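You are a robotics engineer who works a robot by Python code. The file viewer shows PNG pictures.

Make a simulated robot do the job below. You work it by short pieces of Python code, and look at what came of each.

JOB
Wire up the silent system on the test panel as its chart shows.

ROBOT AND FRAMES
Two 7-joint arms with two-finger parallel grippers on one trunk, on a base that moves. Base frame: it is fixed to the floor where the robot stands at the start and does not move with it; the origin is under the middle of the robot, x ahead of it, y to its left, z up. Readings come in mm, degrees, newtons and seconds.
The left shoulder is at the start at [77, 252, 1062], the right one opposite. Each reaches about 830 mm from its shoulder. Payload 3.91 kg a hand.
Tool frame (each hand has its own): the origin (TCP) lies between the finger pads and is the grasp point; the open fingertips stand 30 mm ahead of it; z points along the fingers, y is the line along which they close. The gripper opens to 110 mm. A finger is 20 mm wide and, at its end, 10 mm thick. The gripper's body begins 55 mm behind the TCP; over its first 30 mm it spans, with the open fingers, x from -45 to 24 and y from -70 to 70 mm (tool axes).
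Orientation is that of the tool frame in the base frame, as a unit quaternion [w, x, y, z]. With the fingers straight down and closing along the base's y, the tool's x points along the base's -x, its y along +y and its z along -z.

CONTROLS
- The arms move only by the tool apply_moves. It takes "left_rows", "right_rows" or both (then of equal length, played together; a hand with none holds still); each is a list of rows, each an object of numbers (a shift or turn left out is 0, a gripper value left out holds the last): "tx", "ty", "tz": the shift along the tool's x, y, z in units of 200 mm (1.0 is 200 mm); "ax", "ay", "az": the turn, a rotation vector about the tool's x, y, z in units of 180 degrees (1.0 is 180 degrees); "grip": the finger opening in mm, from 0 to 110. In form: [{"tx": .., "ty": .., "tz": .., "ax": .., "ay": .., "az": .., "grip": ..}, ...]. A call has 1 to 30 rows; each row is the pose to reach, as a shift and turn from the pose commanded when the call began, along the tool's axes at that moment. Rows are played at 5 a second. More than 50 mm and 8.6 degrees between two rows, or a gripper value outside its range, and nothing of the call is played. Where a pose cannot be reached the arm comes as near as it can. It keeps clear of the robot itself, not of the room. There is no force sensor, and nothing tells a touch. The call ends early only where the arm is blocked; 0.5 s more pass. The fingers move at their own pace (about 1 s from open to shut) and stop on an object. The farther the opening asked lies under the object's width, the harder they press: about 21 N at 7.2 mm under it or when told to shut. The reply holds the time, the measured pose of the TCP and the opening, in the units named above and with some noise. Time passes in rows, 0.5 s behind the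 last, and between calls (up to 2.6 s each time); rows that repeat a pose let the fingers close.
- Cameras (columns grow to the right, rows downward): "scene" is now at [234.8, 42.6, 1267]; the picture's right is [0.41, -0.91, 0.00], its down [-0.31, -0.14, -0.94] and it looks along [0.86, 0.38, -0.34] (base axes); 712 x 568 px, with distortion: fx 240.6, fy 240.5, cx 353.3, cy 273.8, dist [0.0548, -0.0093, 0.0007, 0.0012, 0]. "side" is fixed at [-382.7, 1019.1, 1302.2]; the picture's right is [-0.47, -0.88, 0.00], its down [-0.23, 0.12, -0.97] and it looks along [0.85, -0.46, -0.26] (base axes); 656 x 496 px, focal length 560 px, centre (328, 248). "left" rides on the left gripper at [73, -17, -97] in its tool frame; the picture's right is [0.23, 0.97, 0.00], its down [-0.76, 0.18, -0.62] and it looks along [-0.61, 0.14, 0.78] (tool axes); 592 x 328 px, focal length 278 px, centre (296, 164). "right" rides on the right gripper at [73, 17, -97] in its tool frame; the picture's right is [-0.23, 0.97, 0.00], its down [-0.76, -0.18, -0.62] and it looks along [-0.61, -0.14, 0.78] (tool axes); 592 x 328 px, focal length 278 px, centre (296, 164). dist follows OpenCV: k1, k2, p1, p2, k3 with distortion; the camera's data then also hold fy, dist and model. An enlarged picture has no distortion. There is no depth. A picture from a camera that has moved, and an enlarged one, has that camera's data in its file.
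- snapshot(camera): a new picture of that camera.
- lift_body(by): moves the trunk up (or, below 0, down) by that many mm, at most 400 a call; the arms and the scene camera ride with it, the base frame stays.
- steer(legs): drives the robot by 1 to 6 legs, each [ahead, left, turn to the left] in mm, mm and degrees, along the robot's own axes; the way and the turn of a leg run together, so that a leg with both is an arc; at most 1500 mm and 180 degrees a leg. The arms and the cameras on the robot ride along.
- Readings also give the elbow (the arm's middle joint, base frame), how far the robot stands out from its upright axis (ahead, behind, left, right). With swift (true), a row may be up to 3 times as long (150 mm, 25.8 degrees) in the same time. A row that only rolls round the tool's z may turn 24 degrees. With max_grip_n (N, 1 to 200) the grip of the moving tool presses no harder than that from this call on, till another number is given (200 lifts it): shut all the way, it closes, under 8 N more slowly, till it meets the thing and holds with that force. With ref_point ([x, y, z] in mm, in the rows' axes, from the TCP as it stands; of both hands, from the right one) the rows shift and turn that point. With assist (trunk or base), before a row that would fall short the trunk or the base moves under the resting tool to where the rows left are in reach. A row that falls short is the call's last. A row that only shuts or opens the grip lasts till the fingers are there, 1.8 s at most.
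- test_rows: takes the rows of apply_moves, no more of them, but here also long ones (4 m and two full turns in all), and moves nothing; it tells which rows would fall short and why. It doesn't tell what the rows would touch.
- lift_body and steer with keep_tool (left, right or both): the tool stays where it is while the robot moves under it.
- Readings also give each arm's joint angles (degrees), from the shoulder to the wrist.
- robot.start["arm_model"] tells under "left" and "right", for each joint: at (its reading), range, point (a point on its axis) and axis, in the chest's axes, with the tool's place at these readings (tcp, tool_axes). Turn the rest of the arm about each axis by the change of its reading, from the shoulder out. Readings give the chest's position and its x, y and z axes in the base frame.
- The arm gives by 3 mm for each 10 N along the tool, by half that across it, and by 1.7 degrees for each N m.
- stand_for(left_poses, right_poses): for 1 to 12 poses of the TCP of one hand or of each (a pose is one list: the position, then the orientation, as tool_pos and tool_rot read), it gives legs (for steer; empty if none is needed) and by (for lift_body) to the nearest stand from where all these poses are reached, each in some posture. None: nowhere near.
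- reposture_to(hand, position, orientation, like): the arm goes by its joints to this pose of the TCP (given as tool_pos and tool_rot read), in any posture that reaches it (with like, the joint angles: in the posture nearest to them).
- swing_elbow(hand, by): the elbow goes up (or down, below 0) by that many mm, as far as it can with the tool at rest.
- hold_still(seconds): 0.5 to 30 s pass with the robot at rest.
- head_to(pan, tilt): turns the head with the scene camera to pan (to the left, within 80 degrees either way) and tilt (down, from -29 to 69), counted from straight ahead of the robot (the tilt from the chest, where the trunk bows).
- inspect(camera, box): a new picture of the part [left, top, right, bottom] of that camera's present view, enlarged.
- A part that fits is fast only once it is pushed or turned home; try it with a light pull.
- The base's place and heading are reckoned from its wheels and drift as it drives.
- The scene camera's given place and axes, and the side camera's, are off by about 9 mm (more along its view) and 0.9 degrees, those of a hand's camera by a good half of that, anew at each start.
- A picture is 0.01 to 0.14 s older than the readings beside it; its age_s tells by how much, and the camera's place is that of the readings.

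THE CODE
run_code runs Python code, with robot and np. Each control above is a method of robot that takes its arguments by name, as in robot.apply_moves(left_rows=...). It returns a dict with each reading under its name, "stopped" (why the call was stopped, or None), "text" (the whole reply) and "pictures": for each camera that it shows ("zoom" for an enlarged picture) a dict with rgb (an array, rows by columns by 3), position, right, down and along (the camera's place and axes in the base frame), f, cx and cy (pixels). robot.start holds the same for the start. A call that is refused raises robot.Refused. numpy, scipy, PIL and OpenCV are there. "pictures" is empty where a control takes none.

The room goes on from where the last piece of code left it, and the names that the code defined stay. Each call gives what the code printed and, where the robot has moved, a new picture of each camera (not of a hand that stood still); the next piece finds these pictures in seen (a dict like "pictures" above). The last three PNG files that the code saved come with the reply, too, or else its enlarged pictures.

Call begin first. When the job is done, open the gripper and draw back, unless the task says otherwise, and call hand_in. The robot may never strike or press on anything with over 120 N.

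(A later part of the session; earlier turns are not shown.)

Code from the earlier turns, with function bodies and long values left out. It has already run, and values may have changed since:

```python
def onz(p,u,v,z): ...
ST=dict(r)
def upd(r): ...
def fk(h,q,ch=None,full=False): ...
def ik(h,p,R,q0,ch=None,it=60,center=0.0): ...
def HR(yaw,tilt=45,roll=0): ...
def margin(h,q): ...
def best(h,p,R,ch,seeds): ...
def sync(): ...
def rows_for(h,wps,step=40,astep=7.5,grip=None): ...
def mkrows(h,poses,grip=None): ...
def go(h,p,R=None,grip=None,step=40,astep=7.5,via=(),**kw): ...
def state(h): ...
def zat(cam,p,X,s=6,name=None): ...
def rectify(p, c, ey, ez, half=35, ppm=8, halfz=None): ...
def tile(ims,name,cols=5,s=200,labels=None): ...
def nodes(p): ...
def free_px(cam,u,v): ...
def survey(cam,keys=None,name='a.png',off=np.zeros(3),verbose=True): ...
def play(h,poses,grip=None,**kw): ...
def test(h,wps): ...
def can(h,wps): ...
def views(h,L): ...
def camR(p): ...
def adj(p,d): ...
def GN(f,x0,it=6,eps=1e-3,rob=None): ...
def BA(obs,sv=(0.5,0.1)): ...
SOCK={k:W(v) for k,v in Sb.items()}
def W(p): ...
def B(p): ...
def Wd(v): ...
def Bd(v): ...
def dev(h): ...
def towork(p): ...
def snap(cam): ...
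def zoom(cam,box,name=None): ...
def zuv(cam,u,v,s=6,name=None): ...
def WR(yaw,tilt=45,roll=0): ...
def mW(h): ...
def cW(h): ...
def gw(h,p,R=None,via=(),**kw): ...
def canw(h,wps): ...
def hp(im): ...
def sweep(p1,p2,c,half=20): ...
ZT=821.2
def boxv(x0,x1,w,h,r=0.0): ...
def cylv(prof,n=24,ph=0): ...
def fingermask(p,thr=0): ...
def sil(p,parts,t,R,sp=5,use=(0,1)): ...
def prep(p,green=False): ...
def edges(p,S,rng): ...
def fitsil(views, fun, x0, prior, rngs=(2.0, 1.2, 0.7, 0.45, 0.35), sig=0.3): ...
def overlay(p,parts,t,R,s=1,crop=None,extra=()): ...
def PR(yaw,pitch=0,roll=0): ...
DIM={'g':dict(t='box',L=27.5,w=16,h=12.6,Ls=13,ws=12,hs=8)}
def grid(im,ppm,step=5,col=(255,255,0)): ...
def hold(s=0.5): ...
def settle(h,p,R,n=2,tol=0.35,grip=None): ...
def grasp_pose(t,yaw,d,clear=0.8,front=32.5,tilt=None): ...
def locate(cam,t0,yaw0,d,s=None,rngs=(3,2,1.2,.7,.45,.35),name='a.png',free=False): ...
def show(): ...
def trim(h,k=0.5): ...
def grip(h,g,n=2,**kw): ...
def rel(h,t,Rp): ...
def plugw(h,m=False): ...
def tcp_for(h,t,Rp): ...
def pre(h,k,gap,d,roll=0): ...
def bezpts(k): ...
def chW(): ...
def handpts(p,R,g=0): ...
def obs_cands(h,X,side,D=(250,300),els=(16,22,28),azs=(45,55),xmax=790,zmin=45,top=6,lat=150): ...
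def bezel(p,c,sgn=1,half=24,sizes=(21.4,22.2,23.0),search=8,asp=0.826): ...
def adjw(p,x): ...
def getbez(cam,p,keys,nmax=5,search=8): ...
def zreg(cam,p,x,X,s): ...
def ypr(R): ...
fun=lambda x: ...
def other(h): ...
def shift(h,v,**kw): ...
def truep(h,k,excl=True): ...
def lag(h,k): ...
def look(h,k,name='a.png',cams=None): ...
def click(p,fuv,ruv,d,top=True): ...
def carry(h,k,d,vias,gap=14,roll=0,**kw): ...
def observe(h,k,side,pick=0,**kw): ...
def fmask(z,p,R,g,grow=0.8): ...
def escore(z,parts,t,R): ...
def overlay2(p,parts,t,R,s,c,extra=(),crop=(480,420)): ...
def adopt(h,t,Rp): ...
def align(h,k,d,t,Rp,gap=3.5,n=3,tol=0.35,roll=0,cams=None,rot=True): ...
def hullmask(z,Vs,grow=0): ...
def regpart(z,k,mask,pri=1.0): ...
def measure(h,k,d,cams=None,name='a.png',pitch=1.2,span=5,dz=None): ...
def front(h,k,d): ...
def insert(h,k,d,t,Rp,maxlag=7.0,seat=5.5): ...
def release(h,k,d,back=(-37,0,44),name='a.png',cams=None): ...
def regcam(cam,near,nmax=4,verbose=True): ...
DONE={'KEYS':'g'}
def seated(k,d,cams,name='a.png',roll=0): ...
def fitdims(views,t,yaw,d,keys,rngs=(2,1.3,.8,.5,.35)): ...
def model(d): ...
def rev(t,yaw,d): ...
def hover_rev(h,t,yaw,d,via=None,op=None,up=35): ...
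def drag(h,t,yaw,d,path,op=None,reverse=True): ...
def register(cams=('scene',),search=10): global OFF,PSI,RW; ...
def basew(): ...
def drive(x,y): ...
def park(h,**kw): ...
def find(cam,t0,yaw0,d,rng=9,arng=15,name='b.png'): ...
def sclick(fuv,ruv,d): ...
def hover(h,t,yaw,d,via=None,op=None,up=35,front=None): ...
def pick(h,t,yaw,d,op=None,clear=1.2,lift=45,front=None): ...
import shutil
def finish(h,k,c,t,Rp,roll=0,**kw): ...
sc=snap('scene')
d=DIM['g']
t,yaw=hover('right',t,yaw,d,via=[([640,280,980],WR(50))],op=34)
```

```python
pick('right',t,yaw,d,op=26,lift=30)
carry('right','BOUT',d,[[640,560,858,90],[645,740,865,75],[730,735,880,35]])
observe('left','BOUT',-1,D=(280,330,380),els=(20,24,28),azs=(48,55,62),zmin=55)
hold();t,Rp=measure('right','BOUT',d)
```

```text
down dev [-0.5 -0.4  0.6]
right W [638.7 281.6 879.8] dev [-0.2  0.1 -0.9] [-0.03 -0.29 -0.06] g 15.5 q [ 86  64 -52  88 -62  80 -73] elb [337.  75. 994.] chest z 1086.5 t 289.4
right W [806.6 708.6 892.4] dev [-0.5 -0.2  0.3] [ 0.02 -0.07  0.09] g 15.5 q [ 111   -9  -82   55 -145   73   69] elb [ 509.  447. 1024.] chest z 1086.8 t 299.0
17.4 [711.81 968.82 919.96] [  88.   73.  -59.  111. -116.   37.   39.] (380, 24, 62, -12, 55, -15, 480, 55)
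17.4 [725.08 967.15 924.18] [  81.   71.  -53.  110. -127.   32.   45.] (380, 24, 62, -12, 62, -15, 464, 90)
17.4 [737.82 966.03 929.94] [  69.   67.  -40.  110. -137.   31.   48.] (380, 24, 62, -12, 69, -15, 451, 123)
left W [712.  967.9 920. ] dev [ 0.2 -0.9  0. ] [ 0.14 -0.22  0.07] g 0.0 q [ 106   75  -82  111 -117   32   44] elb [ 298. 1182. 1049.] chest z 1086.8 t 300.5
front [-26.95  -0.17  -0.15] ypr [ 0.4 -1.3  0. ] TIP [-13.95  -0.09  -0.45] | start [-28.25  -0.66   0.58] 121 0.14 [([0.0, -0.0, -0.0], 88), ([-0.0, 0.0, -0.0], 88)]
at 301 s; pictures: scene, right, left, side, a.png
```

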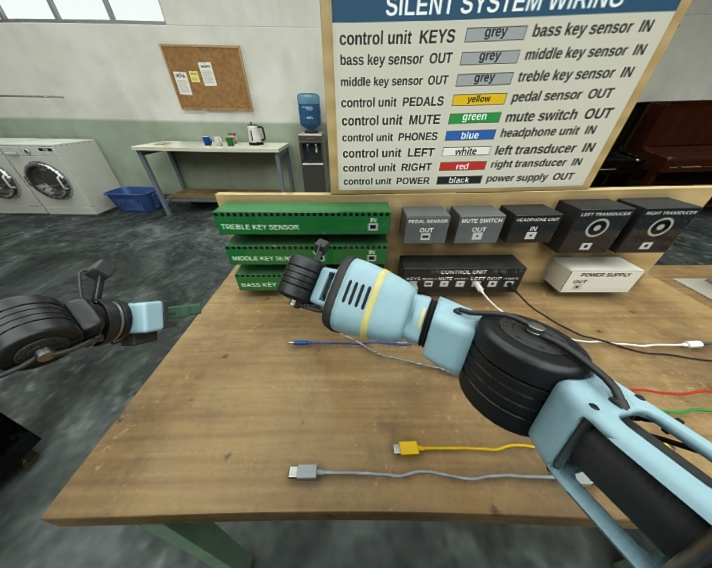

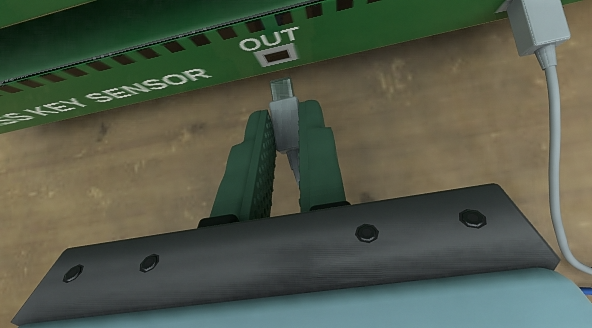

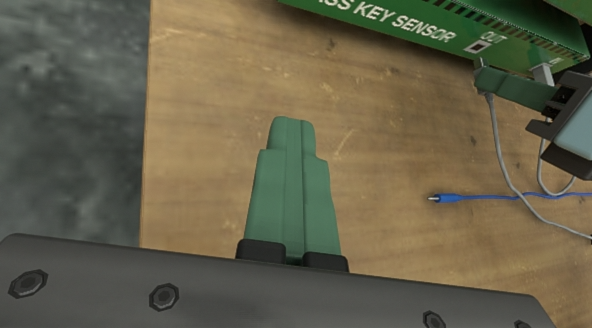

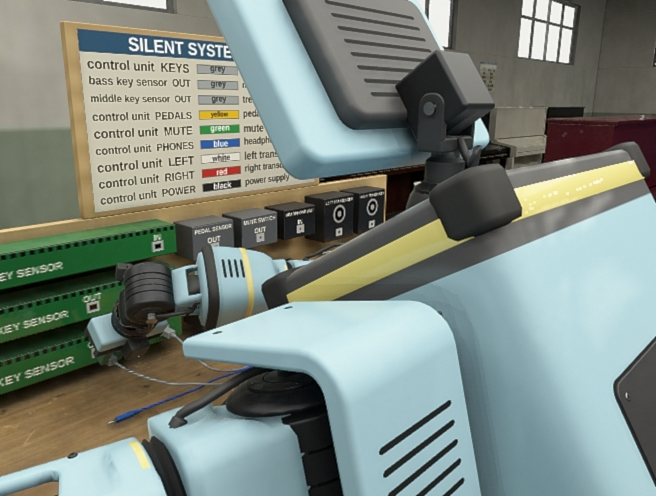

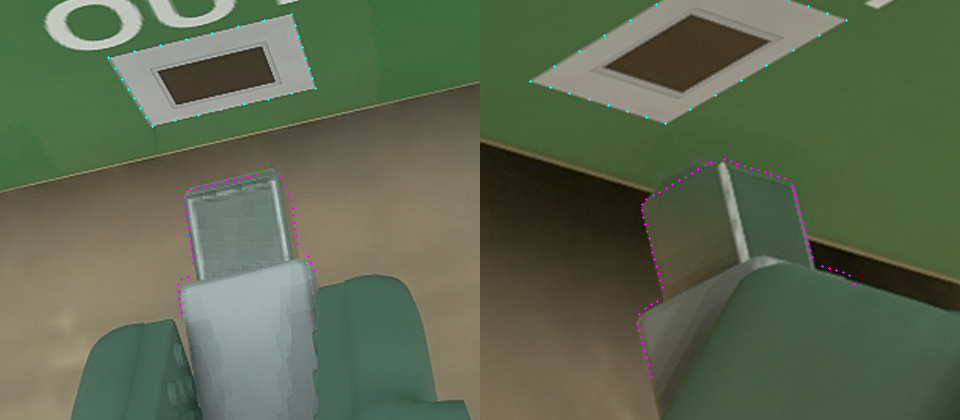

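```python
if finish('right','BOUT','g',t,Rp): park('left');park('right')
```

```text
front [-15.59   0.49  -0.08] ypr [0.1 1.2 0.1] TIP [-2.59  0.51  0.18] | start [-15.65   0.56  -0.18] 131 0.1 [([0.7, -0.1, 0.6], 70), ([0.3, 0.7, -0.3], 64)]
front [-15.53   0.37  -0.07] ypr [0.  0.7 0.1] TIP [-2.53  0.38  0.09] | start [-15.61   0.45  -0.21] 133 0.11 [([0.7, -0.1, 0.5], 70), ([0.4, 0.6, -0.4], 64)]
front [-15.57  -0.64  -0.2 ] ypr [ 0.   0.9 -0.1] TIP [-2.57 -0.64 -0.  ] | start [-15.59  -0.55  -0.33] 136 0.1 [([0.2, -0.6, 1.4], 70), ([0.0, 1.3, -0.2], 64)]
front [-15.57  -0.65  -0.18] ypr [ 0.1  0.9 -0.1] TIP [-2.57 -0.63  0.03] | start [-15.58  -0.55  -0.29] 136 0.1 [([0.2, -0.7, 1.4], 70), ([-0.0, 1.3, -0.1], 64)]
not aligned
at 305 s; pictures: scene, right, side, a.png, b.png
```

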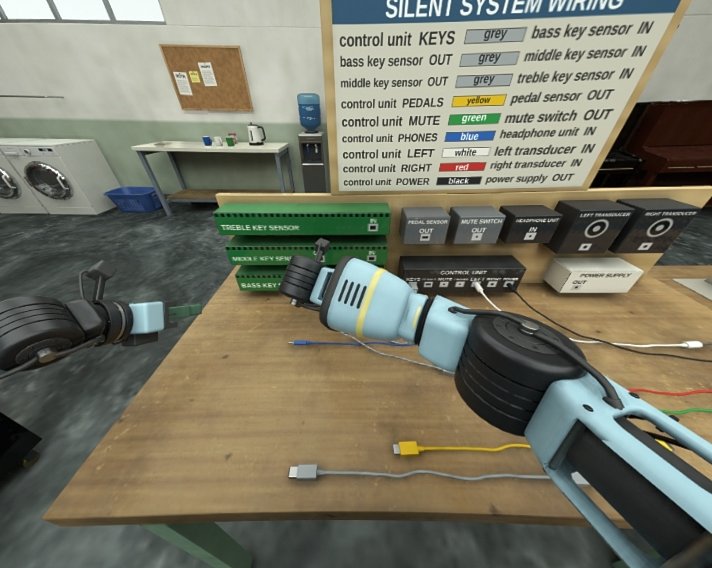

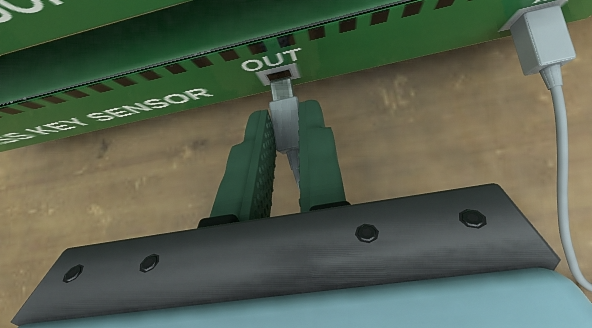

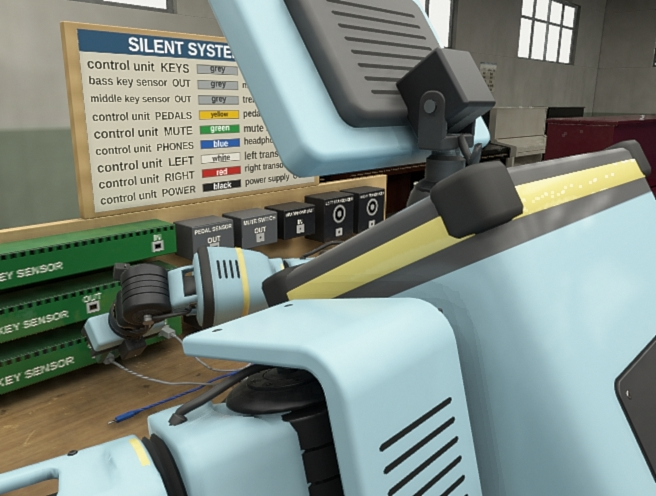

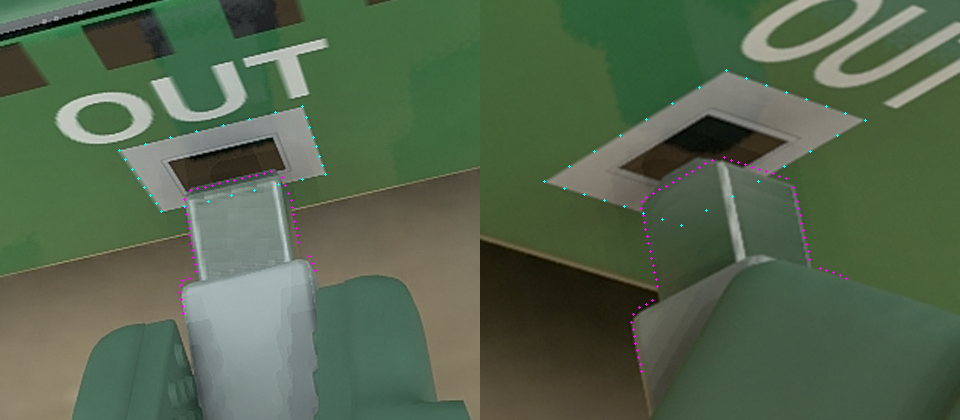

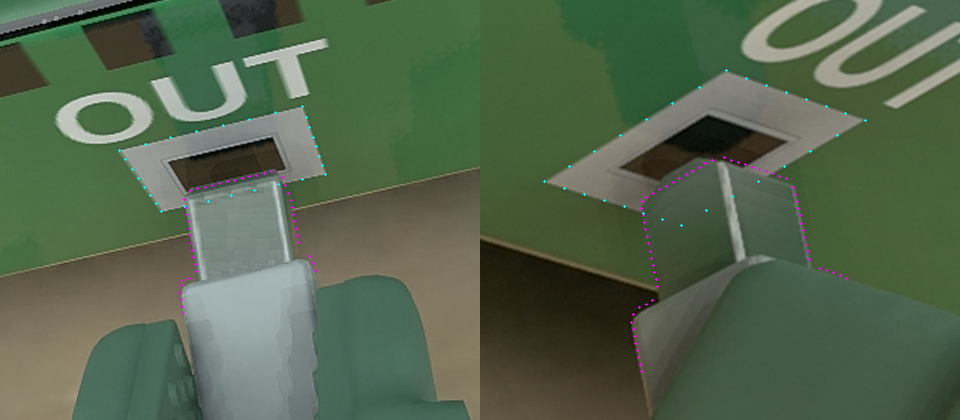

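```python
def align(h,k,d,t,Rp,gap=3.5,n=3,tol=0.35,roll=0,cams=None,rot=True):
    adopt(h,t,Rp)
    for i in range(n):
        tip=t+Rp[:,0]*d['Ls'];e=SOCK[k]-[gap,0,0]-tip
        if i>0 and np.abs(e[1:]).max()<tol:break
        pc,Rc=cW(h);dR=np.eye(3)
        if i==0 and rot:
            a=ypr(Rp);dR=PR(0,0,roll if d['t']=='box' else a[2])@Rp.T
        p=tip+e+dR@(pc-tip)
        gw(h,p,dR@Rc,via=[(p-[3,0,0],dR@Rc)],step=5);hold()
        t,Rp=measure(h,k,d,cams=cams,span=1.5)
    return t,Rp
def finish(h,k,c,t,Rp,roll=0,**kw):
    d=DIM[c];t,Rp=align(h,k,d,t,Rp,roll=roll,n=4);shutil.move('a.png','b.png')
    tip=t+Rp[:,0]*d['Ls']-SOCK[k]
    if np.abs(tip[1:]).max()>0.6: print('not aligned');return False
    if not insert(h,k,d,t,Rp): print('NOT HOME');return False
    release(h,k,d,**kw);DONE[k]=c
    seated(k,d,[h,other(h)],roll=ypr(Rp)[2] if d['t']=='rnd' else roll);return True
shift('right',[-3,0,0]);hold();t,Rp=measure('right','BOUT',d,span=1.5)
if finish('right','BOUT','g',t,Rp): park('left');park('right')
```

```text
front [-18.59   0.24  -0.36] ypr [-0.   1.5 -0. ] TIP [-5.59  0.24 -0.01] | start [-18.66   0.32  -0.19] 131 0.1 [([0.0, -0.0, -0.0], 71), ([-0.0, 0.0, 0.0], 69)]
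front [-16.37  -1.    -0.16] ypr [ 0.2 -0.5 -0. ] TIP [-3.37 -0.94 -0.27] | start [-16.28  -0.92  -0.58] 127 0.1 [([-0.9, -0.1, 0.6], 70), ([0.0, 1.3, -0.2], 64)]
front [-15.99   1.05   0.78] ypr [ 0.3 -0.7 -0. ] TIP [-2.99  1.11  0.63] | start [-16.06   1.14   0.39] 131 0.1 [([-0.6, -0.6, 1.5], 71), ([0.1, 1.1, -0.2], 64)]
front [-16.76  -0.65  -0.12] ypr [ 0.2 -0.5 -0. ] TIP [-3.76 -0.6  -0.23] | start [-16.7   -0.57  -0.58] 126 0.1 [([-1.0, -0.5, 1.7], 70), ([0.1, 1.1, -0.2], 65)]
front [-16.71   0.31   0.09] ypr [ 0.1 -0.5 -0.1] TIP [-3.71  0.34 -0.03] | start [-16.7    0.38  -0.25] 125 0.09 [([-0.4, -0.4, 0.0], 70), ([0.1, 1.1, -0.2], 64)]
enter: front [-11.1  -0.5  -0. ] depth 1.9 lag [-0.4 -0.5 -0.2]
  front [-8.3 -0.1  0.1] lag [-1.4 -0.1  0.1] dev [-0.9  0.3 -0.2] g 15.4
  front [-5.2 -0.  -0.1] lag [-2.3  0.  -0. ] dev [-1.6  0.6 -1.2] g 15.4
  front [-4.1  0.  -0. ] lag [-4.2  0.1  0. ] dev [-4.5  0.1 -1. ] g 15.4
  front [-0.5  0.1  0.2] lag [-3.6  0.1  0.4] dev [-2.1  1.2 -0.2] g 15.4
  front [ 0.3  0.1 -3.6] lag [-4.2  0.  -3.4] dev [-2.6  1.   0.5] g 15.4
  front [0.6 0.2 0.1] lag [-5.4  0.2  0.3] dev [-4.   1.1  0.7] g 15.4
  front [0.6 0.3 0. ] lag [-6.8  0.3  0.4] dev [-5.5  1.2  0.8] g 15.4
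pull: moved -0.03 with lag 1.0
BOUT seated: front [-0.34  0.12  0.08] [0.  0.2 0.5] 264 0.03
at 327 s; pictures: scene, right, left, side, b.png, a.png
```

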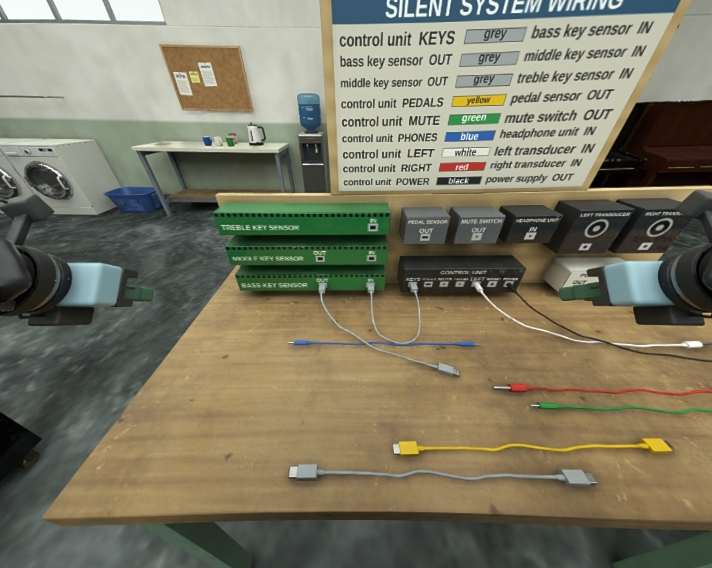

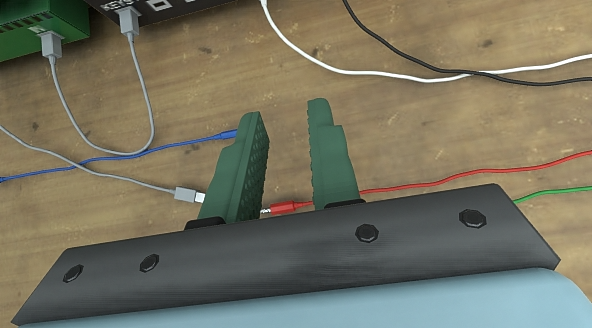

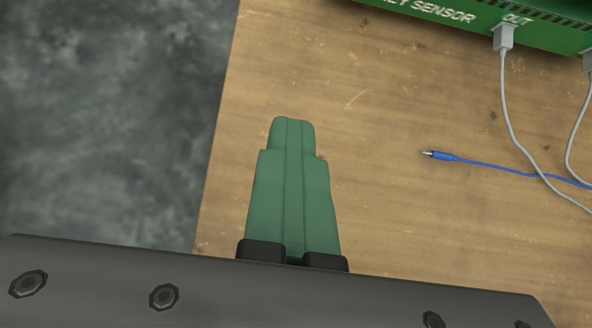

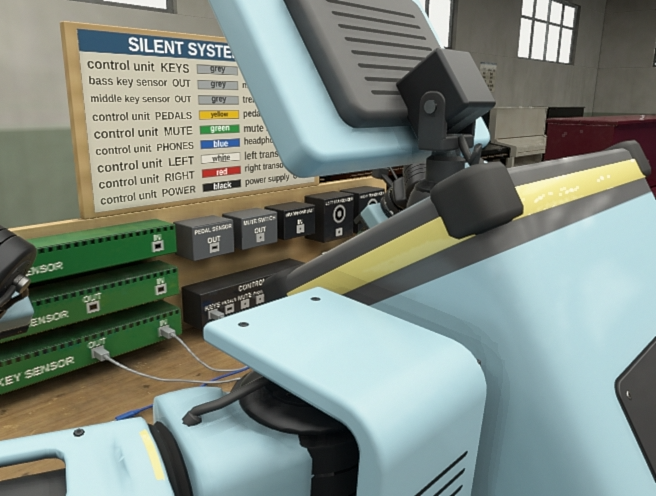

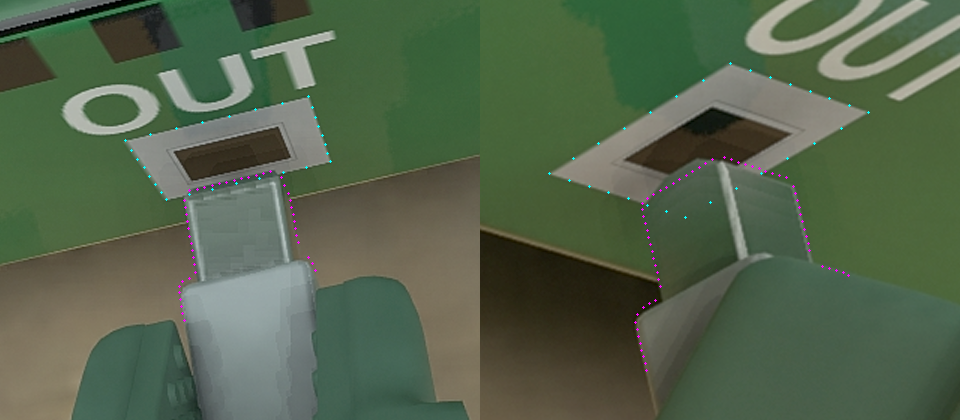

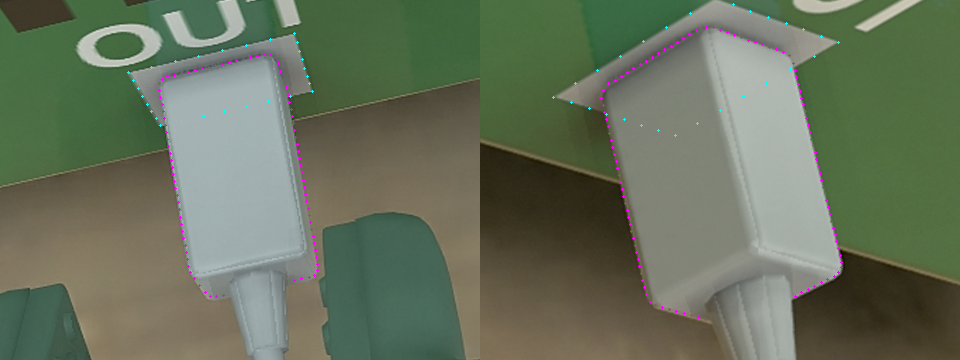

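```python
def align(h,k,d,t,Rp,gap=3.5,n=3,tol=0.4,roll=0,cams=None,rot=True):
    adopt(h,t,Rp)
    for i in range(n):
        tip=t+Rp[:,0]*d['Ls'];e=SOCK[k]-[gap,0,0]-tip
        if i>0 and np.abs(e[1:]).max()<tol:break
        pc,Rc=cW(h);dR=np.eye(3)
        if i==0 and rot:
            a=ypr(Rp);dR=PR(0,0,roll if d['t']=='box' else a[2])@Rp.T
        if i>0:e*=0.65
        p=tip+e+dR@(pc-tip)
        gw(h,p,dR@Rc,via=[(p-[3,0,0],dR@Rc)],step=5);hold()
        t,Rp=measure(h,k,d,cams=cams,span=1.5)
    return t,Rp
t,yaw=sclick((455,372),(440,367),d);print(t,yaw)
drive(112,480);register()
t,yaw=find('scene',t,yaw,d)
t,yaw=hover('left',t,yaw,d,via=[([660,600,1000],WR(-55))],op=36)
```

```text
[634.72 423.31 827.5 ] -112.23715150327365
None []
(array([116.16, 482.81]), np.float64(0.18068772881147055))
register ['TIN', 'MOUT', 'MIN', 'PED', 'MSW', 'HP', 'LT', 'RT', 'PSU', 'PEDALS', 'MUTE', 'PHONES'] [-0.34 -1.13 -0.01  0.02] sd [0.05 0.03 0.01 0.02] rms 0.09
found [ 634.7  428.2  827.5 -110. ] 96 0.09
left W [646.  459.3 885.6] dev [0.1 0.3 0.2] [ 0.01 -0.02 -0.  ] g 35.8 q [106  21 -77  81 -68  69 -58] elb [498. 828. 999.] chest z 1087.4 t 335.9
plug [ 635.3  428.1  827.5 -110.     0.    -0. ] (155, 0.10048006105273502)
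at 336 s; pictures: scene, right, left, side, b.png, a.png
```

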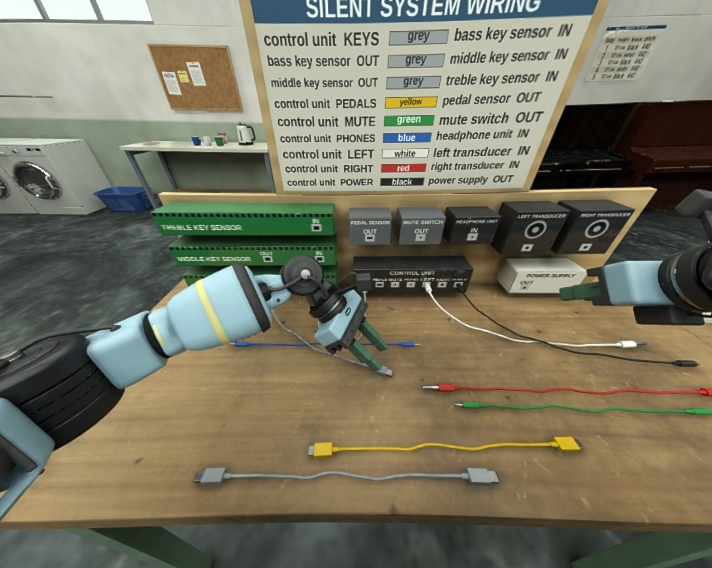

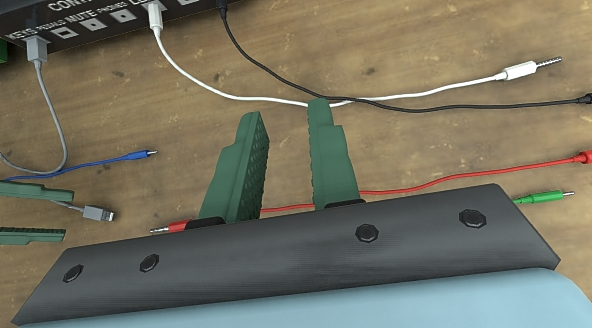

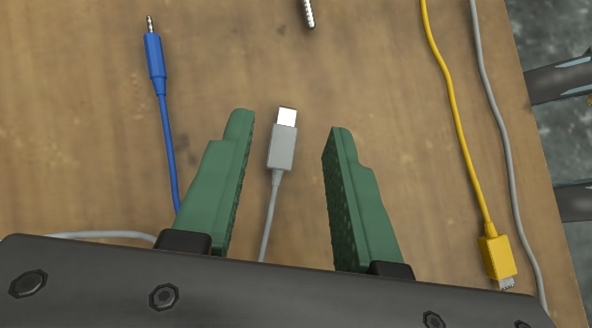

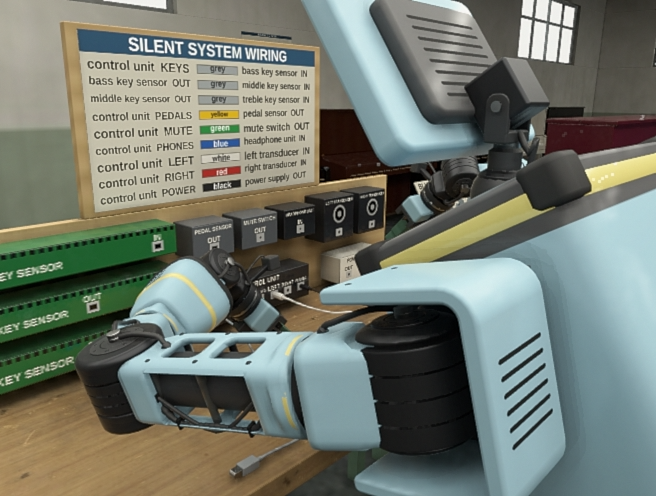

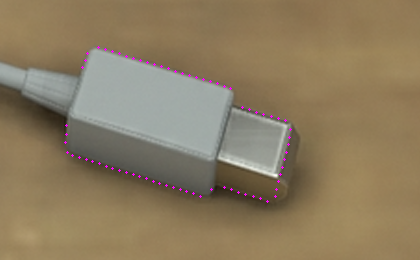

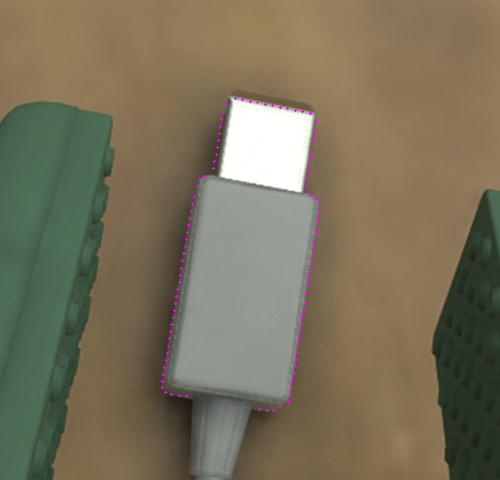

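```python
pick('left',t,yaw,d,op=28,lift=25)
carry('left','MIN',d,[[680,480,890,-75],[755,545,945,-30]])
observe('right','MIN',1,D=(280,330,380),els=(16,20,24,28),azs=(48,55,62),zmin=80)
hold();t,Rp=measure('left','MIN',d)
```

```text
down dev [-0.3 -0.3  0.3]
left W [645.5 458.7 875.8] dev [-0.9  0.1  0.1] [ 0.16 -0.1  -0.01] g 15.3 q [105  21 -77  80 -69  68 -59] elb [500. 827. 995.] chest z 1087.4 t 339.5
left W [807.  579.3 976.3] dev [-0.2  0.1  0.2] [ 0.03 -0.02  0.1 ] g 15.3 q [ 120   23  -84   86 -132   76   66] elb [ 507.  837. 1079.] chest z 1089.8 t 346.1
22.2 [707.33 341.43 965.89] [  90.   47.  -55.  119. -137.   58.   72.] (380, 16, 62, 12, 55, 30, 143, 49)
21.0 [738.75 364.19 956.97] [ 100.   40.  -67.  112. -143.   64.   68.] (330, 20, 62, 12, 55, 15, 83, 41)
20.9 [733.23 390.15 974.02] [  96.   38.  -60.  112. -140.   60.   75.] (330, 20, 62, 12, 55, 30, 167, 60)
right W [707.5 341.1 965.7] dev [ 0.2 -0.3 -0.2] [0.18 0.06 0.19] g 0.0 q [  97   50  -64  119 -136   54   77] elb [413.  -5. 995.] chest z 1087.6 t 348.1
front [-26.63  -0.19  -0.03] ypr [ 0.   0.4 -0.1] TIP [-13.63  -0.18   0.07] | start [-26.93   0.4    0.31] 113 0.09 [([0.0, -0.0, -0.1], 88), ([-0.1, -0.1, 0.0], 88)]
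at 349 s; pictures: scene, right, left, side, a.png
```

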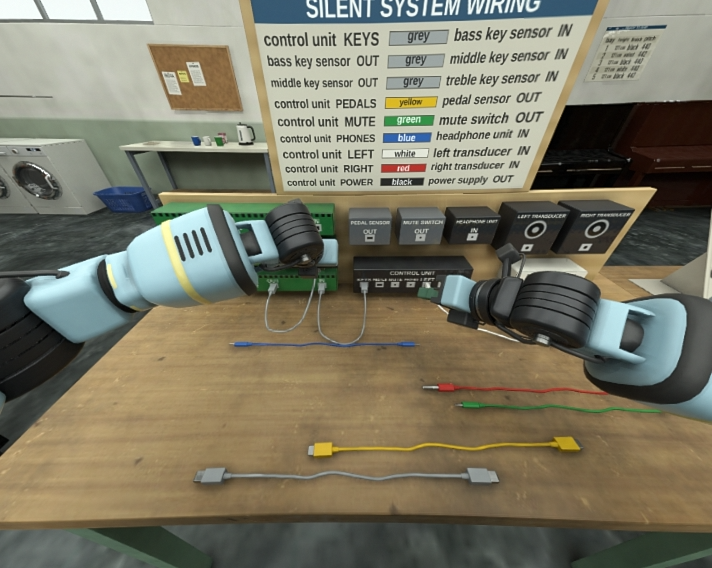

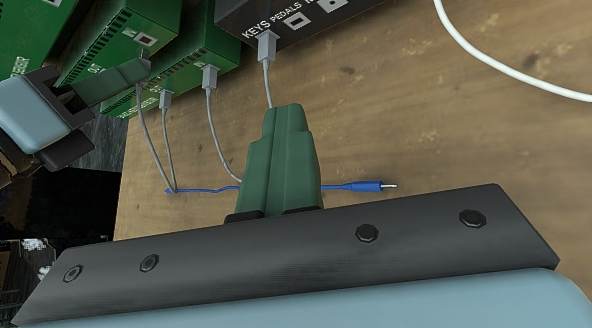

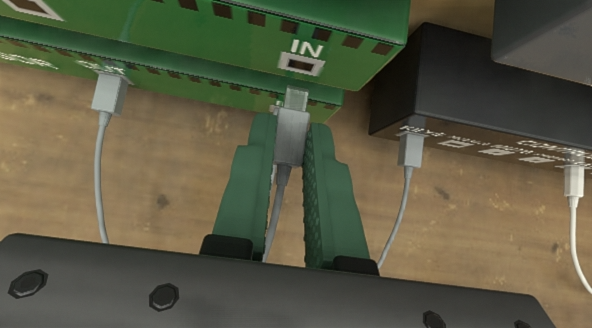

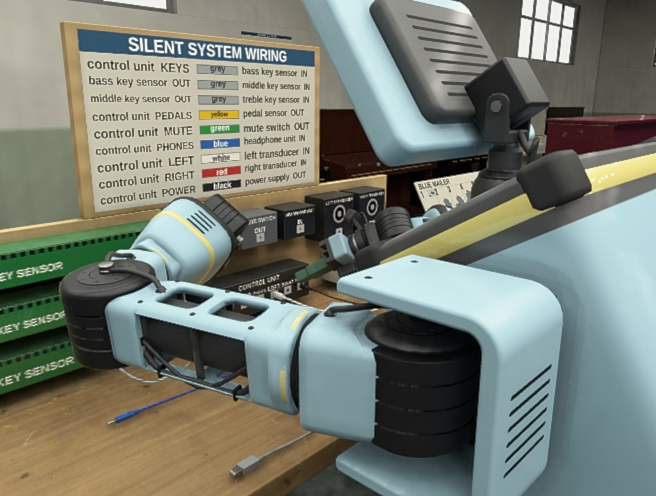

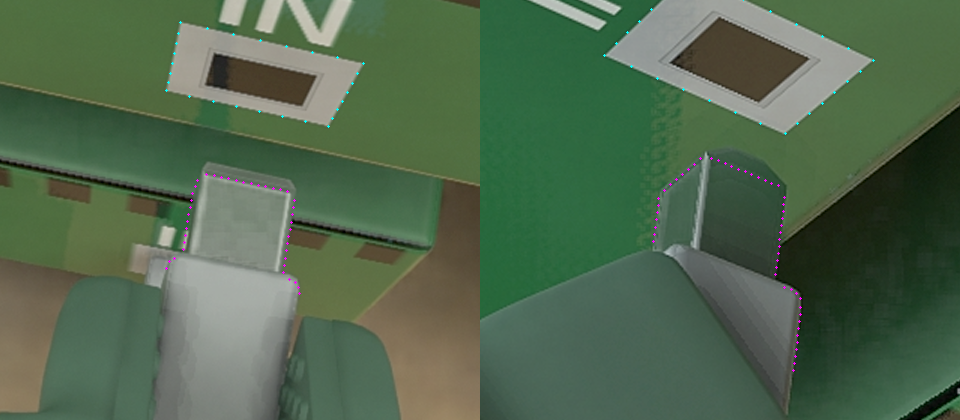

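```python
if finish('left','MIN','g',t,Rp): park('right');park('left')
```

```text
front [-16.86   0.13   0.53] ypr [ 0.  -0.4 -0.3] TIP [-3.86  0.14  0.43] | start [-16.91   0.31   0.55] 118 0.1 [([0.0, -0.0, -0.1], 70), ([0.0, -0.2, 0.0], 70)]
front [-16.43  -0.05   0.55] ypr [ 0.  -0.5 -0.3] TIP [-3.43 -0.04  0.44] | start [-16.48   0.11   0.51] 119 0.1 [([-0.6, -0.4, -1.7], 70), ([0.0, -0.1, 0.0], 70)]
front [-15.88  -0.02  -0.41] ypr [-0.5 -0.4 -0.2] TIP [-2.88 -0.13 -0.51] | start [-16.42   0.06  -0.42] 128 0.05 [([0.0, 0.0, -0.0], 70), ([0.1, -0.1, 0.0], 67)]
front [-16.58  -0.08  -0.05] ypr [-0.3 -0.4 -0.2] TIP [-3.58 -0.15 -0.14] | start [-17.05  -0.02  -0.09] 127 0.06 [([0.6, 0.6, -0.2], 70), ([0.0, -0.1, 0.0], 68)]
enter: front [-11.3   0.    0.5] depth 1.7 lag [-0.5 -0.2  0.3]
  front [-8.  -0.2  0.4] lag [-1.2 -0.4  0.3] dev [-1.2  0.3  0.3] g 15.3
  front [-5.7 -0.3  0.3] lag [-2.7 -0.4  0.3] dev [-2.7  0.8  1.1] g 15.3
  front [-4.3 -0.3  0.6] lag [-4.3 -0.4  0.7] dev [-3.6 -0.2  1.3] g 15.3
  front [-0.4 -0.3  0.5] lag [-3.4 -0.5  0.6] dev [-2.2 -0.7  0.5] g 15.3
  front [-0.3 -0.3  0.3] lag [-4.7 -0.6  0.5] dev [-3.6 -0.9  0.6] g 15.3
  front [-0.4 -0.4  0.5] lag [-6.3 -0.6  0.7] dev [-5.  -0.9  0.6] g 15.3
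pull: moved -1.69 with lag 1.1
MIN seated: front [-0.49 -0.23  0.26] [-0.2 -0.5 -0.3] 273 0.02
at 368 s; pictures: scene, right, left, side, b.png, a.png
```

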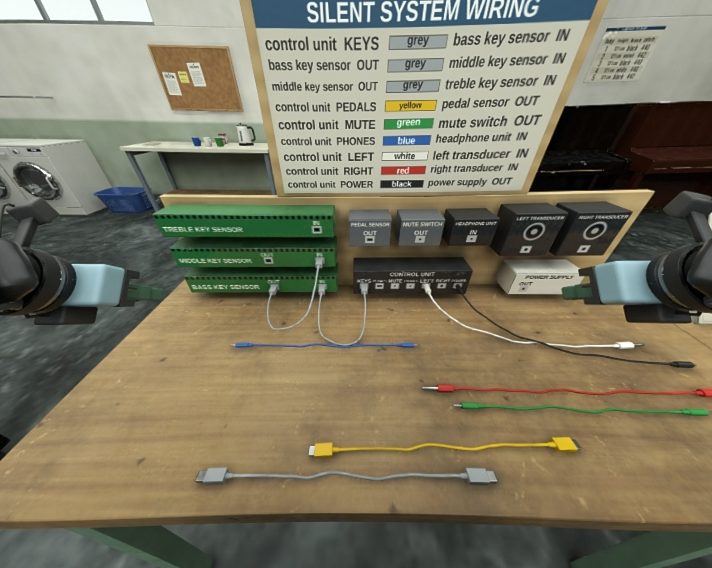

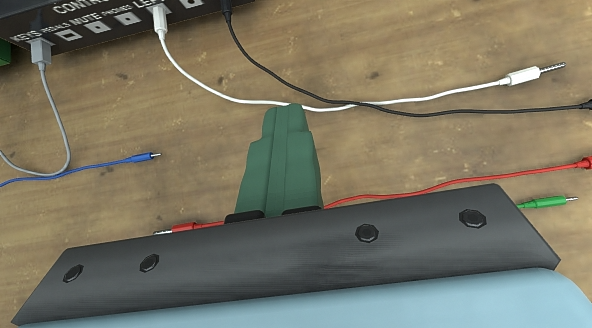

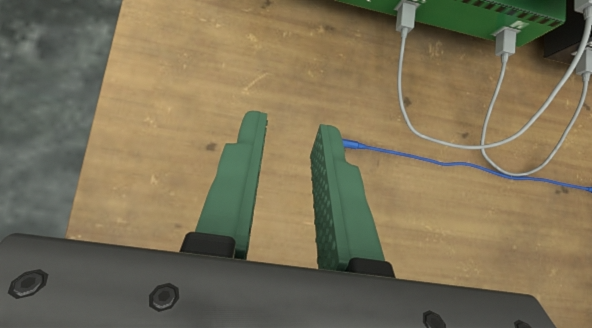

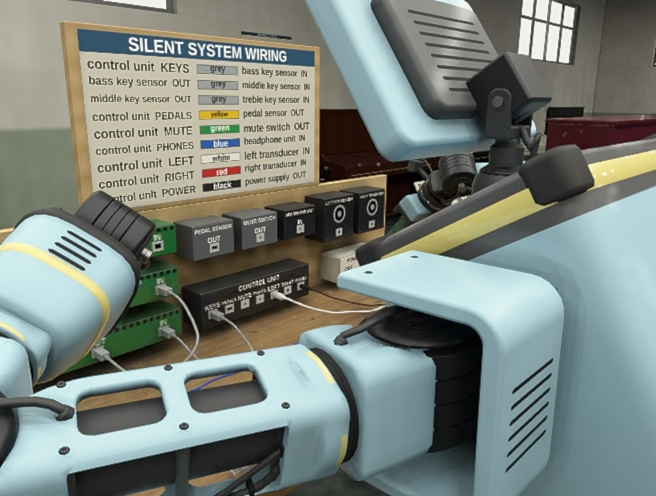

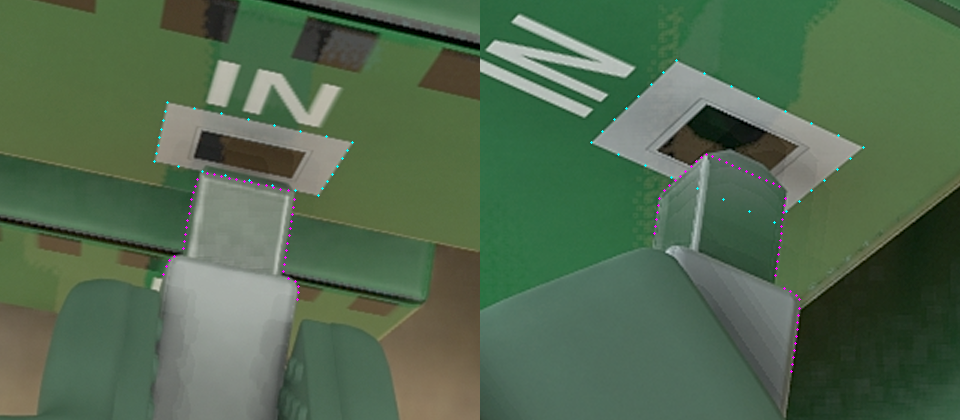

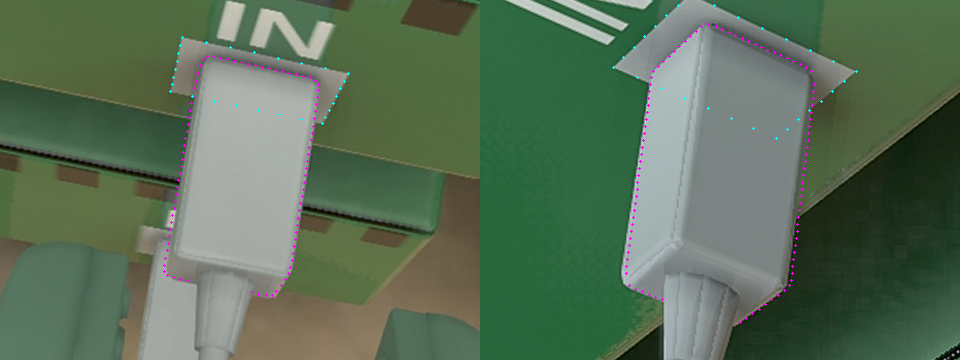

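```python
t,yaw=find('scene',[476,303],-90,d,name=None)
p,R=grasp_pose(t,yaw,d);q,ep,er=ik('left',p,R,ST['left_joint angles'],chW(),center=0.05);print(q,ep,fk('left',q,chW(),True)[2][3])
t,yaw=hover('left',t,yaw,d,via=[([570,520,1000],WR(-55))],op=36,up=45)
```

```text
found [475.8 304.1 827.5 -89.8] 136 0.11
[  99.95   12.21  -87.96  113.3  -118.72   51.45   12.43] 3.2155493553843715e-13 [498.18 778.01 964.19]
left W [474.8 336.4 895.7] dev [-0.5 -0.   0.2] [ 0.02 -0.03 -0.25] g 36.0 q [ 109   12  -88  116 -113   51   16] elb [ 512.  781. 1013.] chest z 1091.7 t 373.0
plug [475.5 304.6 827.5 -90.2  -0.   -0. ] (162, 0.003707760979329101)
at 373 s; pictures: scene, left, side, a.png
```

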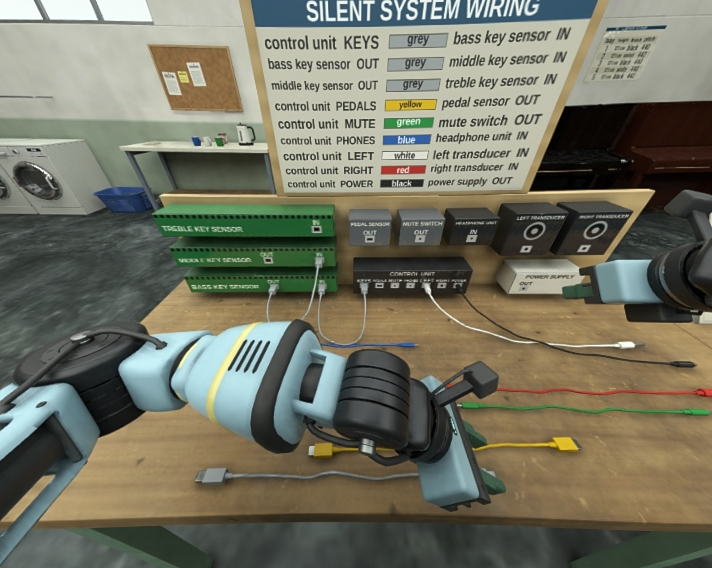

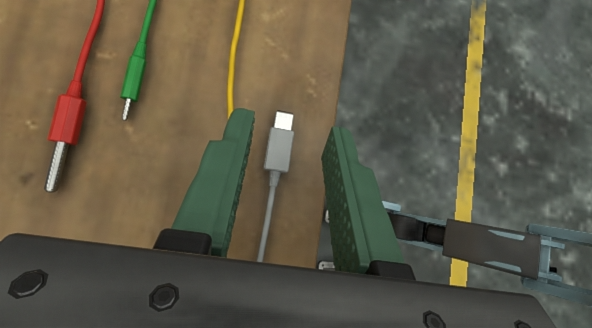

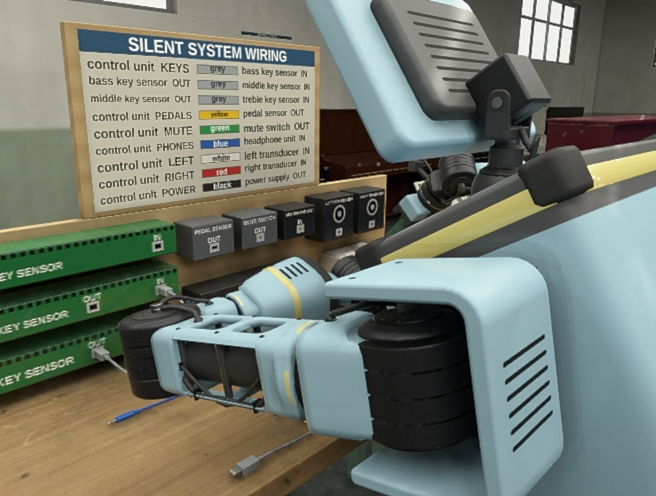

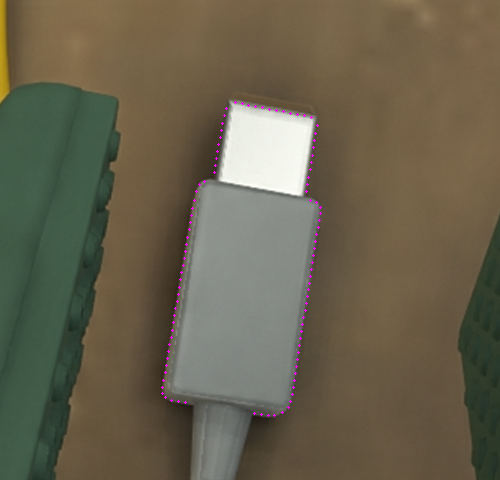

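```python
pick('left',t,yaw,d,op=26,lift=25)
carry('left','TIN',d,[[490,335,930,-90],[600,395,995,-70],[720,505,1030,-35]])
observe('right','TIN',1,D=(280,330,380),els=(12,16,20,24),azs=(48,55,62),zmin=80)
hold();t,Rp=measure('left','TIN',d)
```

```text
down dev [ 0.2  0.9 -0.6]
left W [476.2 338.9 877.2] dev [0.7 1.8 1.5] [ 0.02 -0.21 -0.07] g 15.0 q [ 107   12  -90  115 -115   50   16] elb [ 512.  779. 1002.] chest z 1092.0 t 376.7
left W [ 807.6  581.6 1060. ] dev [0.  1.2 0.1] [-0.04  0.12  0.  ] g 15.0 q [ 128   22  -81   83 -124   80   61] elb [ 505.  832. 1127.] chest z 1091.6 t 383.9
25.0 [ 718.8   335.87 1029.15] [  95.   46.  -53.  120. -139.   61.   75.] (380, 12, 62, 12, 62, 30, 133, 74)
25.0 [ 717.28  342.74 1035.7 ] [  88.   45.  -46.  120. -138.   53.   65.] (380, 12, 62, 22, 69, 30, 172, 59)
24.2 [ 741.76  379.05 1018.76] [  97.   38.  -57.  114. -144.   61.   77.] (330, 12, 62, 12, 62, 30, 133, 74)
right W [ 718.6  337.1 1030.3] dev [-0.2  1.2  1.1] [-0.04 -0.11 -0.  ] g 0.0 q [ 100   48  -60  120 -139   58   79] elb [ 423.   -1. 1009.] chest z 1091.5 t 385.9
front [-25.38   1.64  -0.35] ypr [-0.2  0.3 -0.2] TIP [-12.38   1.59  -0.28] | start [-27.36   2.35   0.3 ] 121 0.08 [([0.0, -0.0, -0.1], 88), ([-0.1, -0.1, 0.1], 88)]
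at 386 s; pictures: scene, right, left, side, a.png
```

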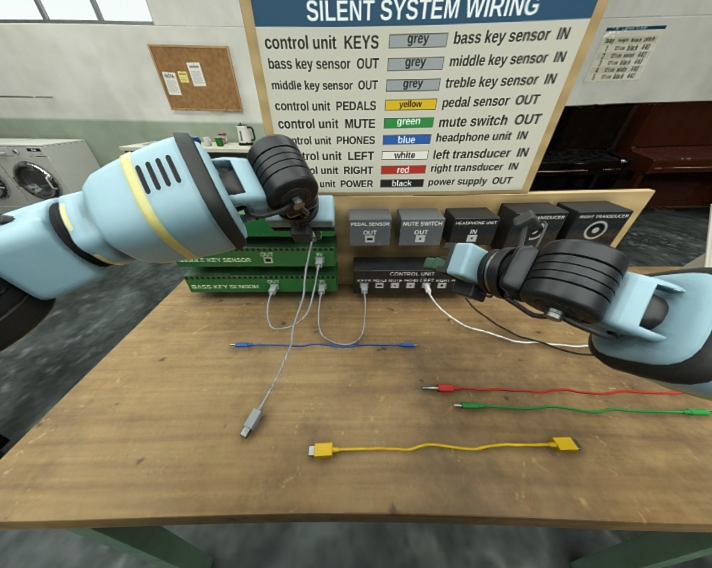

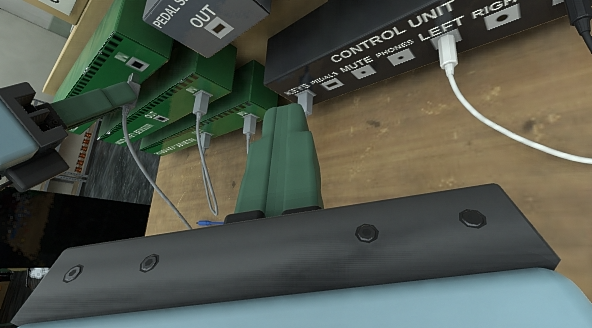

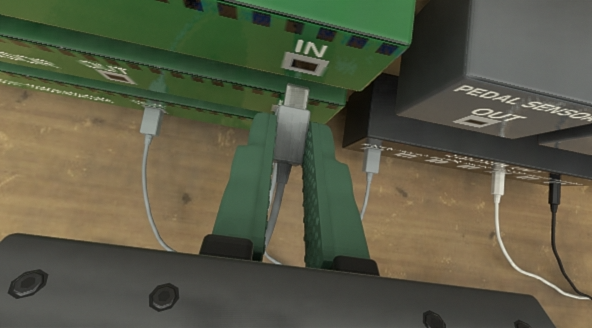

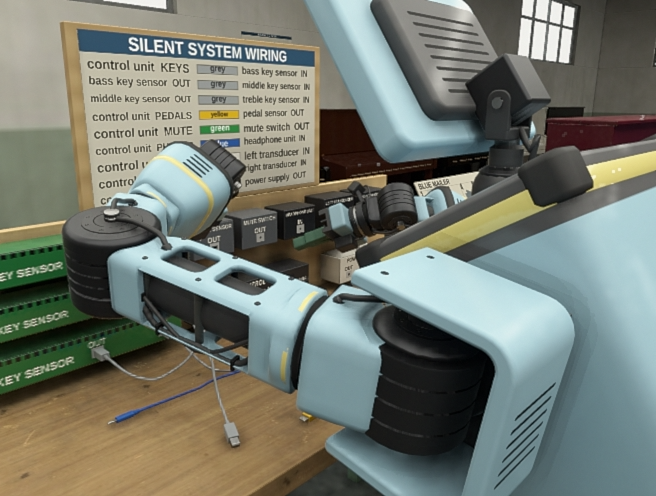

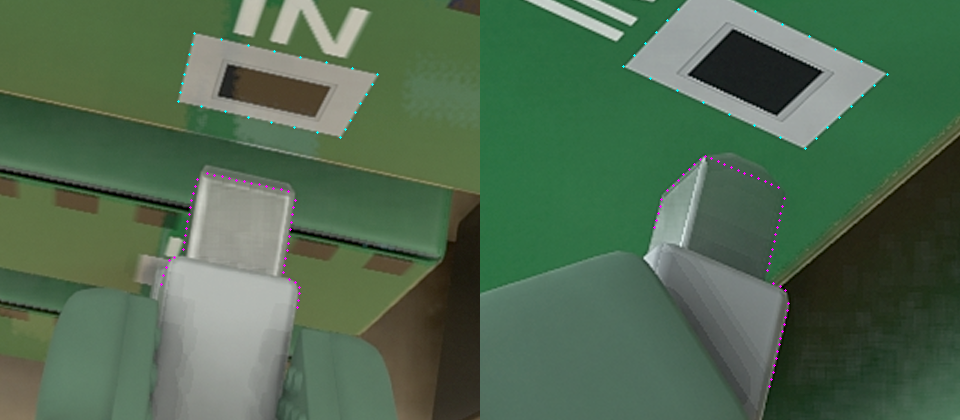

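```python
if finish('left','TIN','g',t,Rp): park('right');park('left')
```

```text
front [-16.62  -0.56  -0.37] ypr [-0.2  0.3 -0.3] TIP [-3.62 -0.6  -0.31] | start [-16.6   -0.59  -0.53] 133 0.08 [([0.0, 0.1, -0.1], 70), ([-0.1, -0.1, 0.1], 69)]
front [-16.76   0.24  -0.51] ypr [-0.1  0.2 -0.4] TIP [-3.76  0.21 -0.46] | start [-16.81   0.23  -0.64] 136 0.09 [([0.1, 0.0, 0.0], 71), ([-0.1, -0.1, 0.1], 69)]
front [-16.6   -0.08   0.21] ypr [-0.1  0.3 -0.3] TIP [-3.6  -0.11  0.28] | start [-16.63  -0.09   0.1 ] 135 0.09 [([0.1, -0.0, -0.1], 69), ([-0.1, -0.1, 0.1], 71)]
enter: front [-11.1   0.3   0.3] depth 1.9 lag [-0.2  0.2  0.2]
  front [-7.6 -0.2  0.3] lag [-0.7 -0.2  0.3] dev [-2.   1.4 -0.2] g 15.0
  front [-6.3 -0.3  0.3] lag [-2.3 -0.4  0.4] dev [-4.1  1.2 -0.8] g 15.0
  front [-5.  -0.4  0.2] lag [-4.  -0.5  0.5] dev [-4.4 -0.6  0.1] g 15.0
  front [-1.3 -0.4  0.4] lag [-3.2 -0.5  0.7] dev [-2.6  1.3  0.1] g 15.0
  front [-0.3 -0.4  0.1] lag [-4.  -0.5  0.4] dev [-5.2 -1.1 -1.6] g 15.0
  front [-0.2 -0.4  0.2] lag [-5.4 -0.5  0.5] dev [-6.6 -1.1 -1.5] g 15.0
  front [-0.2 -0.5  0.3] lag [-6.7 -0.7  0.8] dev [-7.9 -1.2 -1.3] g 15.0
pull: moved 0.05 with lag 0.7
TIN seated: front [-0.48 -0.22  0.17] [-0.1  0.3  0.2] 273 0.09
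at 406 s; pictures: scene, right, left, side, b.png, a.png
```

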